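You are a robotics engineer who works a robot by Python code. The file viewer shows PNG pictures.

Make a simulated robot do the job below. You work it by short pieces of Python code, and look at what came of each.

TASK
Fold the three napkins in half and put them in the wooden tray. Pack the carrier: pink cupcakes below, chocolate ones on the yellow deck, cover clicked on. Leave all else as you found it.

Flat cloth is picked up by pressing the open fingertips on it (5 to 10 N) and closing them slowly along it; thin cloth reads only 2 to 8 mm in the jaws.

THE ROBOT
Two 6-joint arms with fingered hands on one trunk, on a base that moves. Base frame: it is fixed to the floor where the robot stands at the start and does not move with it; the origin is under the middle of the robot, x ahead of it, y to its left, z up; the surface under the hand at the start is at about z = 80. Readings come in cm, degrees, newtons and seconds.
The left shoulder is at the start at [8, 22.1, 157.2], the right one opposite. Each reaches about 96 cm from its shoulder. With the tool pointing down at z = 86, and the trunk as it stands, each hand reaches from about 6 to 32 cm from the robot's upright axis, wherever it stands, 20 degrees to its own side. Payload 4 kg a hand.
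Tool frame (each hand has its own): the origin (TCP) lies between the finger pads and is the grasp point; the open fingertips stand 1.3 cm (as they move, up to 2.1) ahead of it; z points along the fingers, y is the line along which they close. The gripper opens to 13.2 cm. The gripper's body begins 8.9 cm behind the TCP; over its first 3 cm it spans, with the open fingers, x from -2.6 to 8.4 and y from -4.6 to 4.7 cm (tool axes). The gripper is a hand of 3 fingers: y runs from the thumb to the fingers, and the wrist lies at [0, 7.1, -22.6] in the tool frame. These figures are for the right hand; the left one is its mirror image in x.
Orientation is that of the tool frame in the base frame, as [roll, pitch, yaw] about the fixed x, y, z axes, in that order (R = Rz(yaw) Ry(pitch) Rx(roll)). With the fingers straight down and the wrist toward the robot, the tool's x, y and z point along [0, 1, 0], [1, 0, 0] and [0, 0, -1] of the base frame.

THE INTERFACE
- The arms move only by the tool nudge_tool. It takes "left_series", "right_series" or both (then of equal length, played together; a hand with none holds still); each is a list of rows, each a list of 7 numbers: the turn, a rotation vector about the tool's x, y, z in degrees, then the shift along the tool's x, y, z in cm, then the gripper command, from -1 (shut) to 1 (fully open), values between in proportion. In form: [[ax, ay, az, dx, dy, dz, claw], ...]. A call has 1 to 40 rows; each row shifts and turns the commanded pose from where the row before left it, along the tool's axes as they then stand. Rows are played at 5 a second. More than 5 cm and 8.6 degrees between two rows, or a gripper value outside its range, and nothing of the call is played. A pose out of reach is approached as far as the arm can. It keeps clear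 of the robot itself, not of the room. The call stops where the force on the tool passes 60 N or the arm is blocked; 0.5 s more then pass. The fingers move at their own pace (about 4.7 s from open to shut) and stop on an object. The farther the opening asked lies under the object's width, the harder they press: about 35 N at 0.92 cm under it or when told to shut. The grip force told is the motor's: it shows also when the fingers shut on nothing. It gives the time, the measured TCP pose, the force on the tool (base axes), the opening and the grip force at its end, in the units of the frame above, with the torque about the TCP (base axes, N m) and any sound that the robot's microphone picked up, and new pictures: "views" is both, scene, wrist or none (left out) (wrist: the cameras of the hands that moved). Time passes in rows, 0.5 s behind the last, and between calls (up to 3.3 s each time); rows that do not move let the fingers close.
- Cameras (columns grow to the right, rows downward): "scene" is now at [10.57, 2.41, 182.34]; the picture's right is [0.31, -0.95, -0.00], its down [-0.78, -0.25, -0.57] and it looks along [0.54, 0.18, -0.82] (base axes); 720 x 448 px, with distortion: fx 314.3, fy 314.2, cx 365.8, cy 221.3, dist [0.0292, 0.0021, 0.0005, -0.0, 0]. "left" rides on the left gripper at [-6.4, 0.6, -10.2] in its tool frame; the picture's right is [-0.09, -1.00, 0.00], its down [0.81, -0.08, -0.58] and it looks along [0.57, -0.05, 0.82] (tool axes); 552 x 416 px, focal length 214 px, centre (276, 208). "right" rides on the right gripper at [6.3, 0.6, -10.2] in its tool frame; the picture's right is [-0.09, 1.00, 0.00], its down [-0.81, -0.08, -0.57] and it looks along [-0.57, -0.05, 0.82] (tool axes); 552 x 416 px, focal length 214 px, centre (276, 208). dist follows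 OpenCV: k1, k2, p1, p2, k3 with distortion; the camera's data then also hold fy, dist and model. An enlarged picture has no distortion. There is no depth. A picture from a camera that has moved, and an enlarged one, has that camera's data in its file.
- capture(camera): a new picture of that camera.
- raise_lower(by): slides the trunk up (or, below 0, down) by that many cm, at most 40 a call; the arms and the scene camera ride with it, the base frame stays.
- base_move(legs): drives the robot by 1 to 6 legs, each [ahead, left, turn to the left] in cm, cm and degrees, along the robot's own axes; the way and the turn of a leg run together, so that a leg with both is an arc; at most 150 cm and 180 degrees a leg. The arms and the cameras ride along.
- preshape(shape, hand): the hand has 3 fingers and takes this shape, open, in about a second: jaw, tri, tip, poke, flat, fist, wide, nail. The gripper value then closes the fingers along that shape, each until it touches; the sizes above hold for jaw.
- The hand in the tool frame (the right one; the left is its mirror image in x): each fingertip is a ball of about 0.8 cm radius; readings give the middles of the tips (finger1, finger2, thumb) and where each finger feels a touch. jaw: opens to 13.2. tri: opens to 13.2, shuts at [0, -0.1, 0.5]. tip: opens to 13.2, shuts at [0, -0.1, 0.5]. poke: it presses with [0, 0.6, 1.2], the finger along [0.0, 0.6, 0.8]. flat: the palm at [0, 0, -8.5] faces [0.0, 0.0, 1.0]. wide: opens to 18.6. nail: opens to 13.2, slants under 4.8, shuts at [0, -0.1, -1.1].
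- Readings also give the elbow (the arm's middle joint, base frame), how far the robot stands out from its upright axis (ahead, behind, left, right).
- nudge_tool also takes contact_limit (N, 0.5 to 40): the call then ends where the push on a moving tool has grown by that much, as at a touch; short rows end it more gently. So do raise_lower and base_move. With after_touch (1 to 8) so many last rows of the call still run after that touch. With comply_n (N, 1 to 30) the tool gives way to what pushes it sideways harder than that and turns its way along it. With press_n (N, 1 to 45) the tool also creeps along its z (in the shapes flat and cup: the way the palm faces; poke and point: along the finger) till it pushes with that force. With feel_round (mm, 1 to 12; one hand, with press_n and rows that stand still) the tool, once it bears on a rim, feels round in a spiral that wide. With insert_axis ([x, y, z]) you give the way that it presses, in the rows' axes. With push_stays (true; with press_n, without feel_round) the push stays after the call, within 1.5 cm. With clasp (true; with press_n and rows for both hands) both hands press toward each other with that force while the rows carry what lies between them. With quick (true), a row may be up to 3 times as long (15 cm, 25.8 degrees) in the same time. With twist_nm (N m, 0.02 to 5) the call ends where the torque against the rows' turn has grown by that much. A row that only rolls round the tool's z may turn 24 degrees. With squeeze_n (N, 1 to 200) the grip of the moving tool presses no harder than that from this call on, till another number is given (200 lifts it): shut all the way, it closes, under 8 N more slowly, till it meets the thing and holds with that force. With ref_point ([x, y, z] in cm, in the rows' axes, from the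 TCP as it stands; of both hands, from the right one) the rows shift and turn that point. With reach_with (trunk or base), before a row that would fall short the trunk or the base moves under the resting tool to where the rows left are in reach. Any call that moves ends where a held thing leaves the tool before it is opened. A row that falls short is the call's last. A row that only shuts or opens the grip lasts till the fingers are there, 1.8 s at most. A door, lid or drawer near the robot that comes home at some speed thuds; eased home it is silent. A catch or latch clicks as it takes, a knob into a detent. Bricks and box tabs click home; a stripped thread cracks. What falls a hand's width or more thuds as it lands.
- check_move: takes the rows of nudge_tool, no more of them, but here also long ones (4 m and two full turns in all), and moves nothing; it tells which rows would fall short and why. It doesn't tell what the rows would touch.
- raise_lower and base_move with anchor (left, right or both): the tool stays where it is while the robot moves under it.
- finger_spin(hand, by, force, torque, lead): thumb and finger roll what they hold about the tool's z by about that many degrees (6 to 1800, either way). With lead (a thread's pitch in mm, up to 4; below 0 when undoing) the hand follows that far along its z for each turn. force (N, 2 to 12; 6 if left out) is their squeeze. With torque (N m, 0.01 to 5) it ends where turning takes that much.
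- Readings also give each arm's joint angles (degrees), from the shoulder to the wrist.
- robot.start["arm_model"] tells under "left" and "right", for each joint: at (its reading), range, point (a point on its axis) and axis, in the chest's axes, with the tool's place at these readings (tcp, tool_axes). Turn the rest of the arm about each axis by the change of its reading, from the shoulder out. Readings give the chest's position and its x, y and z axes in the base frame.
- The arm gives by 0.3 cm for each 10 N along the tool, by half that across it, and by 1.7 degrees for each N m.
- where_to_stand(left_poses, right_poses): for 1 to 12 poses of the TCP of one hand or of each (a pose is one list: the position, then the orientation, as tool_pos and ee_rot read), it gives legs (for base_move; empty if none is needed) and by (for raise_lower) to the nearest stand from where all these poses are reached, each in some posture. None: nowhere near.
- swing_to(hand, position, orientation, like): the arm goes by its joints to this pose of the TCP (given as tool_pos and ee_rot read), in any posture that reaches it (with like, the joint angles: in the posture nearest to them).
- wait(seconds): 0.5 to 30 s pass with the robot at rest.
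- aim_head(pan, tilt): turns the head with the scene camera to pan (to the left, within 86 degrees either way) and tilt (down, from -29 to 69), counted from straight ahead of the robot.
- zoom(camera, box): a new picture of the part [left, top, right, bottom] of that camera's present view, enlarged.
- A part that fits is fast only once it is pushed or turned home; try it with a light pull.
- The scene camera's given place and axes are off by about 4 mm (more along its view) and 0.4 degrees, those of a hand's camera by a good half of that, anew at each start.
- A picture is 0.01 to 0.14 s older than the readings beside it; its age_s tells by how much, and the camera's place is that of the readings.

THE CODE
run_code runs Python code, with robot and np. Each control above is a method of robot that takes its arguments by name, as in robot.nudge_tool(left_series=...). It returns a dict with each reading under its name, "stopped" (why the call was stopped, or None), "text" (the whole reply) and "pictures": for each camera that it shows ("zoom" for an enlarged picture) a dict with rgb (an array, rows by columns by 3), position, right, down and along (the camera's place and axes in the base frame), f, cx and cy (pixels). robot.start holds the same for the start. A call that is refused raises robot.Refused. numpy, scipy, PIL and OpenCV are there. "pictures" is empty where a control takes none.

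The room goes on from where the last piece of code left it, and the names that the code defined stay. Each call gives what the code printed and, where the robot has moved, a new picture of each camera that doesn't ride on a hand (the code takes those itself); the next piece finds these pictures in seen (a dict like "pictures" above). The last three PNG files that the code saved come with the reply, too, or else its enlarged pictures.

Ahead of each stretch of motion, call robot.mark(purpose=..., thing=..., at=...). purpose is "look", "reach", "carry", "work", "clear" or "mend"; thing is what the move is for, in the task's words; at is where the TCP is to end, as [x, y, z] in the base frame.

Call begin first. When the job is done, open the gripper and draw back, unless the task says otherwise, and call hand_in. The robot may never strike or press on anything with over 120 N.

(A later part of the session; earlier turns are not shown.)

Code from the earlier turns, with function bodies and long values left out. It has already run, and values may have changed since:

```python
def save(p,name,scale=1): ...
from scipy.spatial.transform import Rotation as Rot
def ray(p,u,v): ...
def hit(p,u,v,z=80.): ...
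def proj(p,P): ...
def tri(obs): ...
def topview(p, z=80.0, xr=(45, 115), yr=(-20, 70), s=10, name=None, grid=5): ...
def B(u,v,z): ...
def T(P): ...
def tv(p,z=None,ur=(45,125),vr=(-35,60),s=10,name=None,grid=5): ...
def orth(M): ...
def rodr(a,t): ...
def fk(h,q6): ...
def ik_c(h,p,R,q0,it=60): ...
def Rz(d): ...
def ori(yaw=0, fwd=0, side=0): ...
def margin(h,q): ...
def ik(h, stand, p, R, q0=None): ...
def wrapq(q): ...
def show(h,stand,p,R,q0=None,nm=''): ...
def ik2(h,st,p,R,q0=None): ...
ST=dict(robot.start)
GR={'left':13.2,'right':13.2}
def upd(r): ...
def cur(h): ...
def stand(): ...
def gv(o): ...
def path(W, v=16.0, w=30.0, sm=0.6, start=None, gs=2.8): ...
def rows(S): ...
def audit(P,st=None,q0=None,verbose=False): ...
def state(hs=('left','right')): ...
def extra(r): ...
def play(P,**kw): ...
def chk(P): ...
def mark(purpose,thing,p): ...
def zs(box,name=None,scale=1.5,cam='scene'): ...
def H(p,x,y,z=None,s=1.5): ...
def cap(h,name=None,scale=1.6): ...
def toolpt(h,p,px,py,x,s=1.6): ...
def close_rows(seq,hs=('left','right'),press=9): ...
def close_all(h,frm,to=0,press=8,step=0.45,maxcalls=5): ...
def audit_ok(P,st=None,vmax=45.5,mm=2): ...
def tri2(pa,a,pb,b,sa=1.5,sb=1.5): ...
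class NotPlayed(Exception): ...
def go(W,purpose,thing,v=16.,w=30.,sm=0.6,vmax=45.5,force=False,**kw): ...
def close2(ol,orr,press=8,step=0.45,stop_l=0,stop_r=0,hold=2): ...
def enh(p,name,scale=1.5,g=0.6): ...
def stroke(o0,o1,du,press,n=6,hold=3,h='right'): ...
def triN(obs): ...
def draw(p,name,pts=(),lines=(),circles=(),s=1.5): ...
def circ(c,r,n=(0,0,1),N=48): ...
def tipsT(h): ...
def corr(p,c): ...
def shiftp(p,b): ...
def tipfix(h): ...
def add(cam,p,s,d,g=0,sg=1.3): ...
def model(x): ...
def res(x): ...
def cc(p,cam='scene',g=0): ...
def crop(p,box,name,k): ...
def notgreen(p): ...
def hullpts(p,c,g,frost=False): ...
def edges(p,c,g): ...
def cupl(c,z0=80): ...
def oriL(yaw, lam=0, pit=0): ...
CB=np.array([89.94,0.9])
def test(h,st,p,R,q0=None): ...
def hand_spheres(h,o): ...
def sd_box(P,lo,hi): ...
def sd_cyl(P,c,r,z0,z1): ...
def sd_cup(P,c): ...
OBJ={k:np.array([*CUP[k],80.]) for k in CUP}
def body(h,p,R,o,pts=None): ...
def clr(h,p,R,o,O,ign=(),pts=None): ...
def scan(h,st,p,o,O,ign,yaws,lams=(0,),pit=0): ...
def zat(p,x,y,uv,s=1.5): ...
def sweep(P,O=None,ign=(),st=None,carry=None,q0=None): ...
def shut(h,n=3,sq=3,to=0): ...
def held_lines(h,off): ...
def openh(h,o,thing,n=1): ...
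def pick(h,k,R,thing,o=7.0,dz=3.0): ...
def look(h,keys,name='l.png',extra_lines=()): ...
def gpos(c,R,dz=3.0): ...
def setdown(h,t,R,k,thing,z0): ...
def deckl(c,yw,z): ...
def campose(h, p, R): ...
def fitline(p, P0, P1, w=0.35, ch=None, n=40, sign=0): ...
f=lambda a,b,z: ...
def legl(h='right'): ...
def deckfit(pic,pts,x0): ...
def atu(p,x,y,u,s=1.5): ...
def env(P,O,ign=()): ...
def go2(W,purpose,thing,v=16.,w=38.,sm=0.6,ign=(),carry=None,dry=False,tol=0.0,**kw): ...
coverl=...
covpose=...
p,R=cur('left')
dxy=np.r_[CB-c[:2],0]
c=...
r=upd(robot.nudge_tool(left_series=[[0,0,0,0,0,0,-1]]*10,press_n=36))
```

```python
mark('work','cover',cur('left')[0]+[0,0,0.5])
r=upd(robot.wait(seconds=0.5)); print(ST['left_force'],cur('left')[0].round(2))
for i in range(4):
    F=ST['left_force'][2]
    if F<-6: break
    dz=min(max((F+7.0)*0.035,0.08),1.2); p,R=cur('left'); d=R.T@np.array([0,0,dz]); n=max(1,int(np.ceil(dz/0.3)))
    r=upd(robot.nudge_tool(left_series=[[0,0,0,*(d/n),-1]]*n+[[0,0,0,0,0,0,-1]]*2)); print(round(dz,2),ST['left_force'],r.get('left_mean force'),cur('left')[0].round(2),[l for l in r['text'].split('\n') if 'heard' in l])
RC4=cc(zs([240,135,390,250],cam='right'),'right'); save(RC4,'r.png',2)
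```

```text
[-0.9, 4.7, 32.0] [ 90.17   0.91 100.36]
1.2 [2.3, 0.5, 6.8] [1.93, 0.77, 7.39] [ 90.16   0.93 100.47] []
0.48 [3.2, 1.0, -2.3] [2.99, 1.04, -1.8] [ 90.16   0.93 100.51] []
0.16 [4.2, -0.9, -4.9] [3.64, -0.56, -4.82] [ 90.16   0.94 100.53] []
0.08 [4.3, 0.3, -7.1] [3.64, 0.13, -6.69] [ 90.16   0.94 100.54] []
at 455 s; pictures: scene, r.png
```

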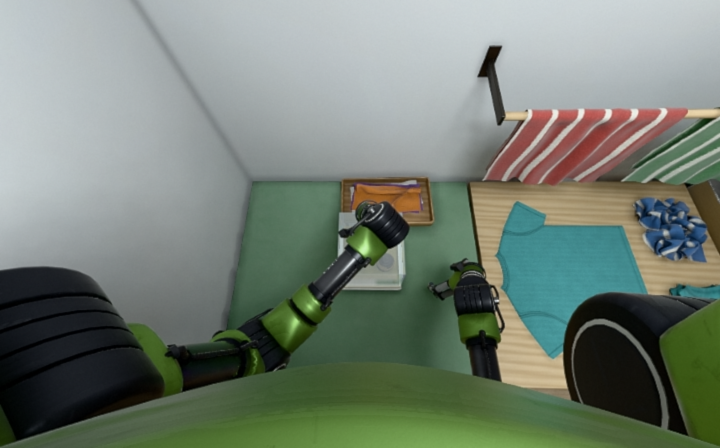

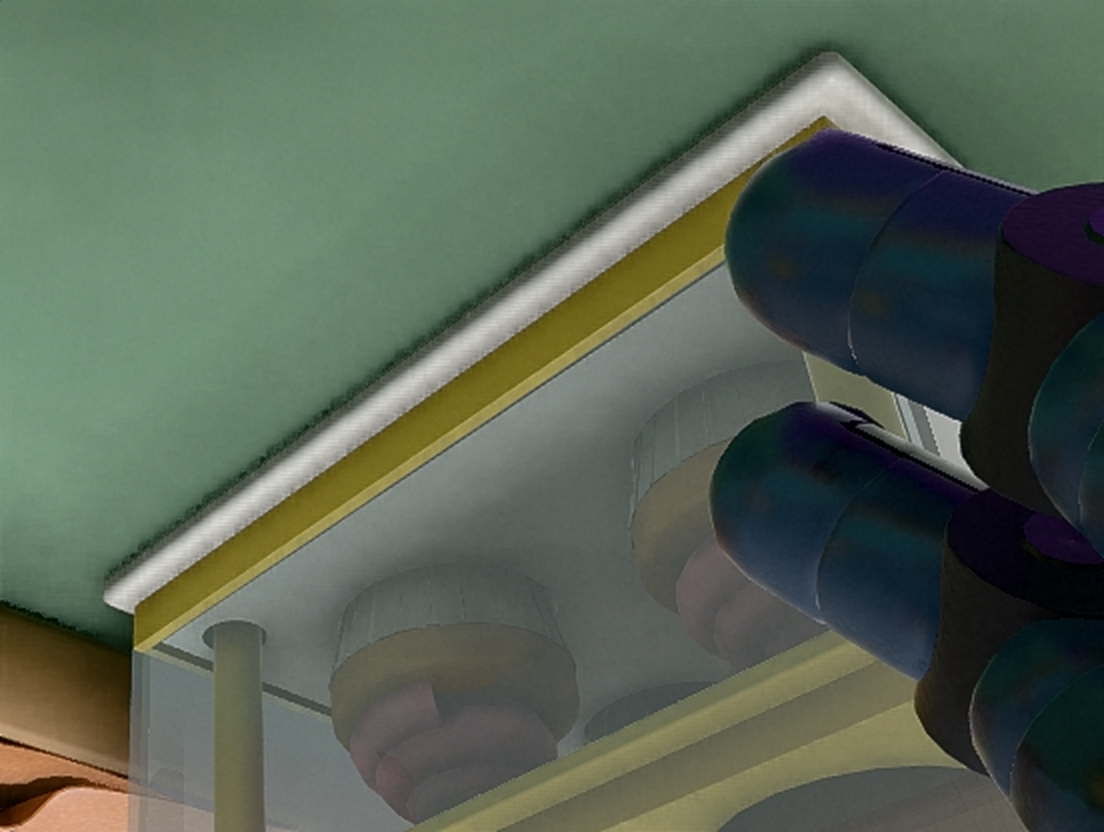

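```python
OBJ['cover']=np.r_[CB,80.7]
mark('clear','cover',(74,24,104))
p,R=cur('left'); d=R.T@np.array([0,0,-0.35])
r=upd(robot.nudge_tool(left_series=[[0,0,0,*d,-1],[0,0,0,0,0,0,gv(5.6)]])); extra(r); GR['left']=5.6; state(['left'])
p,R=cur('left'); pR,RR=cur('right')
try:
    r=go2({'left':[(p+[0,0,4.2],R,6.0,7),((83,12,105.5),oriL(-145,6),8),((75,25,102),oriL(-125,10),10)],
           'right':[(pR+[-1,-0.7,0.6],RR,7),((78,-22.5,95),oriL(125,-17),8.5),((75,-24,97),oriL(112,-14),10)]},'clear','cover',v=14,ign=('knob',))
    ZE=cc(zs([315,165,455,300])); save(ZE,'z.png',1.5)
    ZT8=cc(zs([330,165,450,240])); save(ZT8,'t.png',1.5)
    pl=cap('left','l.png',2)
except NotPlayed: print('not played')
```

```text
> left joints allow a turn about the tool's z of: [50.0, -50.0]
left T [ 90.03   0.96 100.38] z [-0.02 -0.01 -1.  ] y [-0.91 -0.41  0.02] open 5.58 gf 0.0 F [ 0.5 -0.8  0.3] q [ -44.   -1.  102.  -36.  -86. -114.]
stand [ 49.42   2.29   0.2  157.86] t 456.4 stopped None
left margin 14 {'cover': (1.5, 0)} [ -15.  -43.  133.  -36.  -70. -100.]
right margin 23 {} [ -2. -43. 124. -39. -60. -91.]
arms apart 11.9 at row 0
  > left joints allow a turn about the tool's z of: [30.0, -60.0]
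  > right joints allow a turn about the tool's z of: [90.0, -20.0]
left miss [ 0.12 -0.04 -0.01] deg 0.2
right miss [-0.02 -0.02  0.03] deg 0.1
left T [ 75.12  24.96 101.99] z [ 0.14 -0.1  -0.98] y [-0.57 -0.82  0.  ] open 10.05 gf 0.0 F [ 0.2 -0.6 -0.8] q [-16. -44. 134. -37. -70. -99.]
right T [ 74.98 -24.02  97.03] z [ 0.22  0.09 -0.97] y [-0.38  0.93  0.  ] open 10.0 gf 0.0 F [-0.1 -0.1 -0.3] q [ -1. -44. 124. -39. -59. -92.]
stand [ 49.28   2.38   0.2  157.87] t 461.0 stopped None
at 461 s; pictures: scene, z.png, t.png, l.png
```

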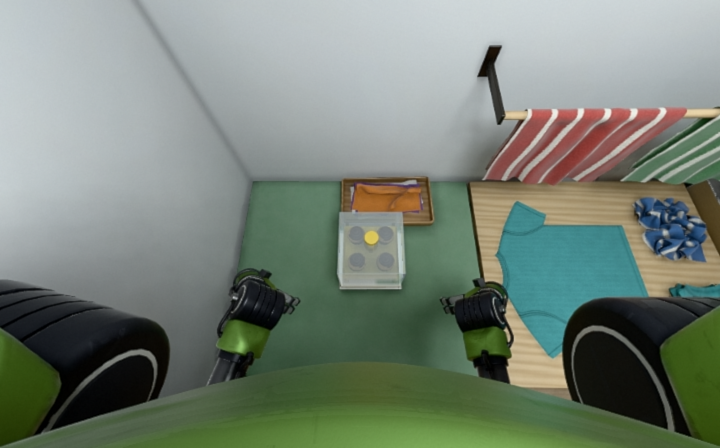

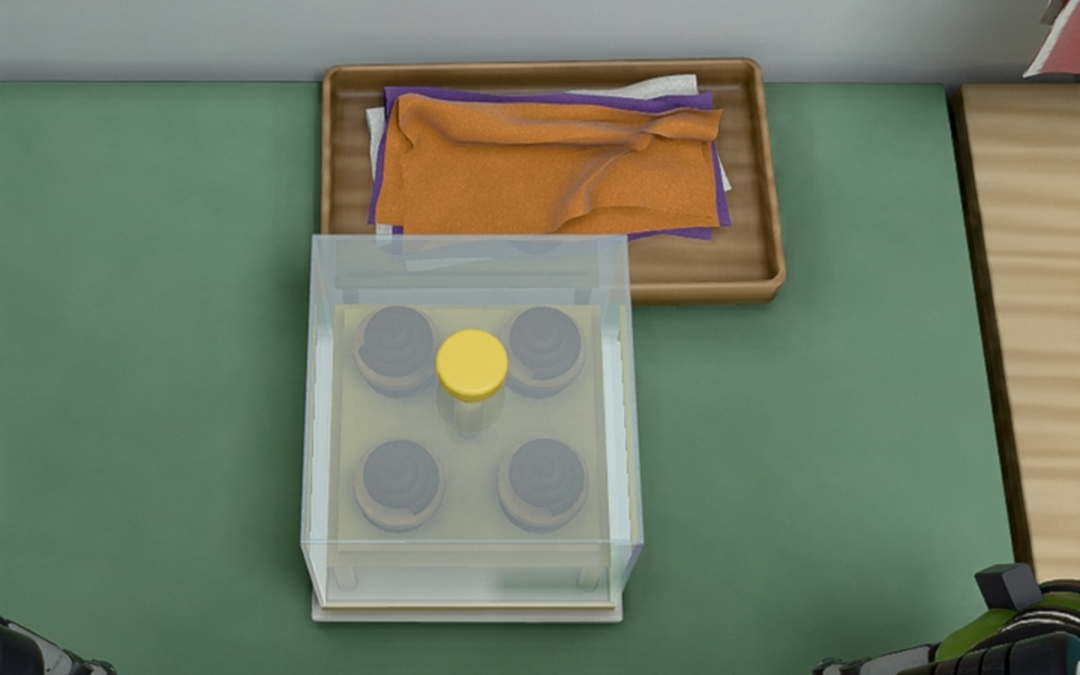

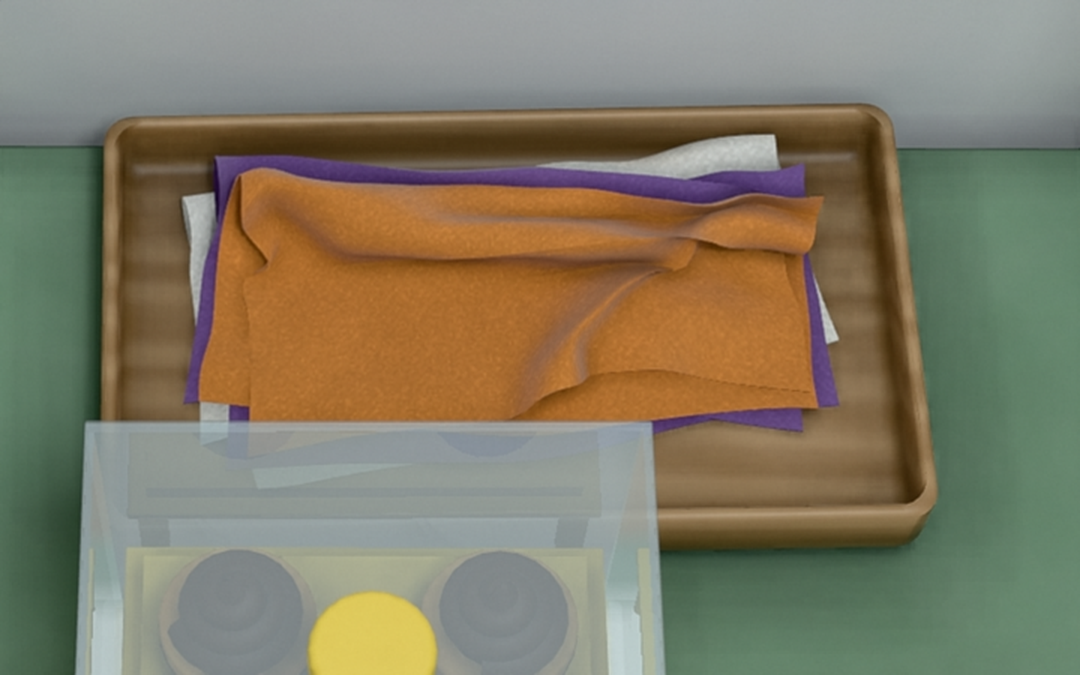

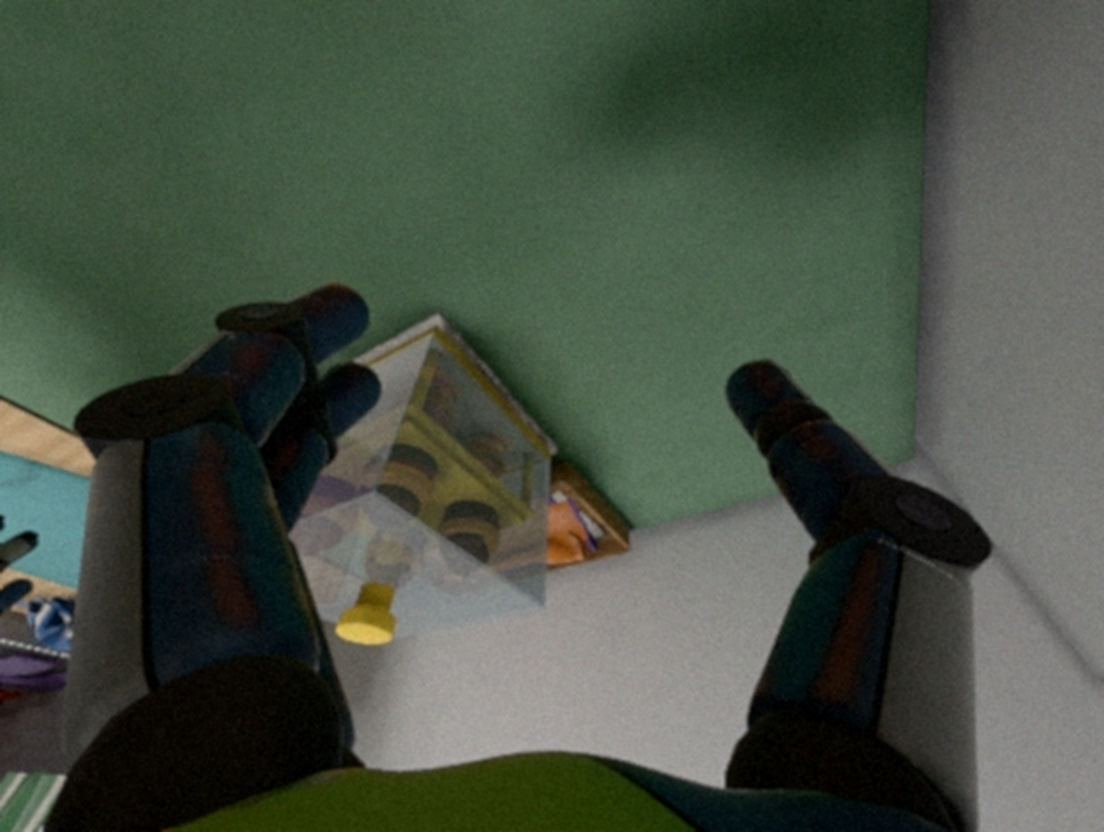

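```python
a=zs([150,140,320,330],None,cam='left'); enh(a,'a.png'); b=zs([240,140,420,330],None,cam='right'); save(b,'b.png',1.8)
```

```text
at 461 s; pictures: a.png, b.png
```

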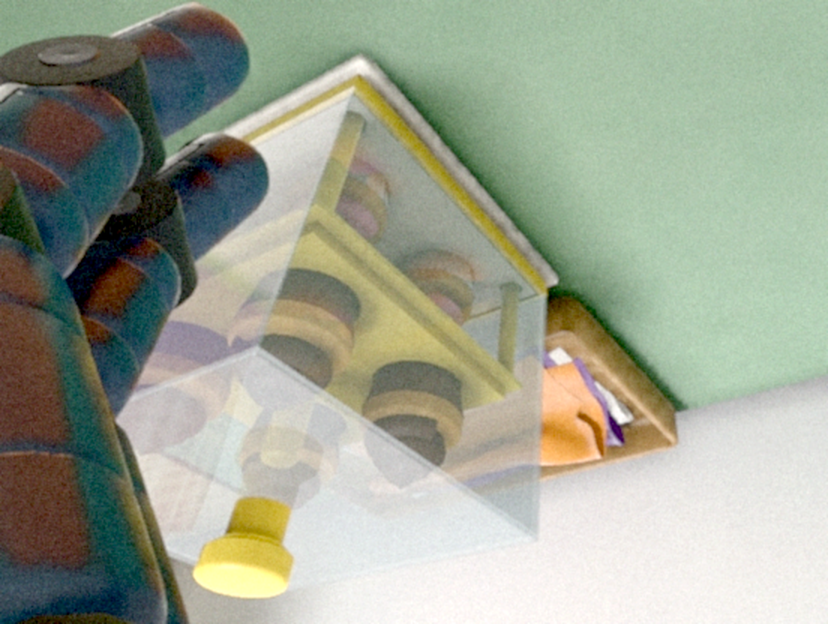

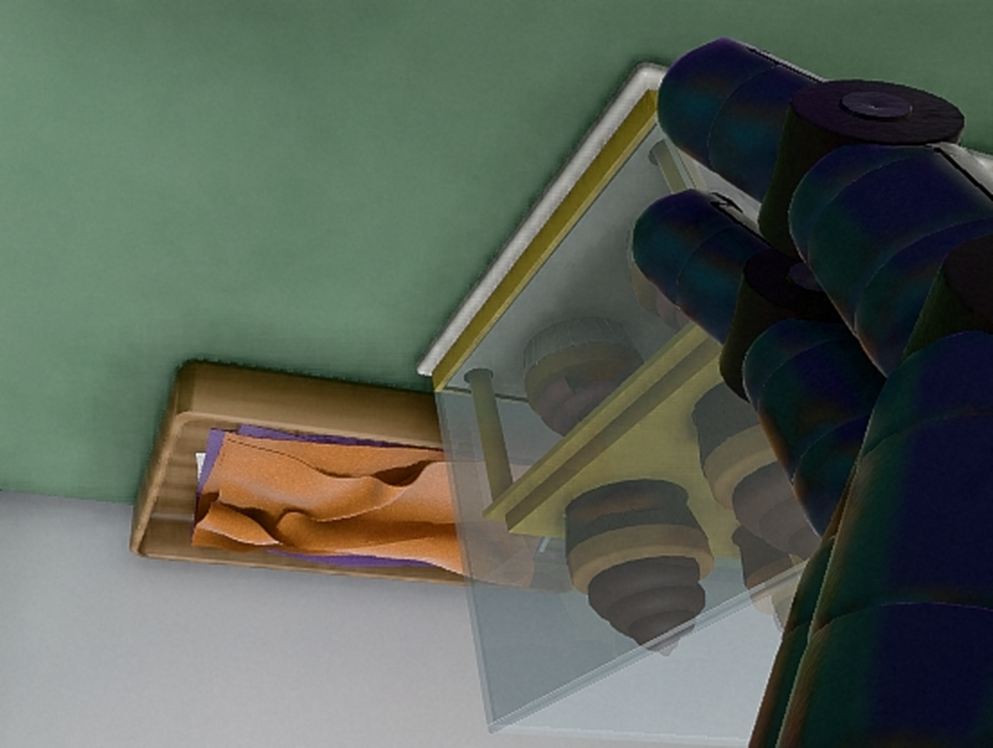

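Request:
hand_in()

```text
Handed in.
```

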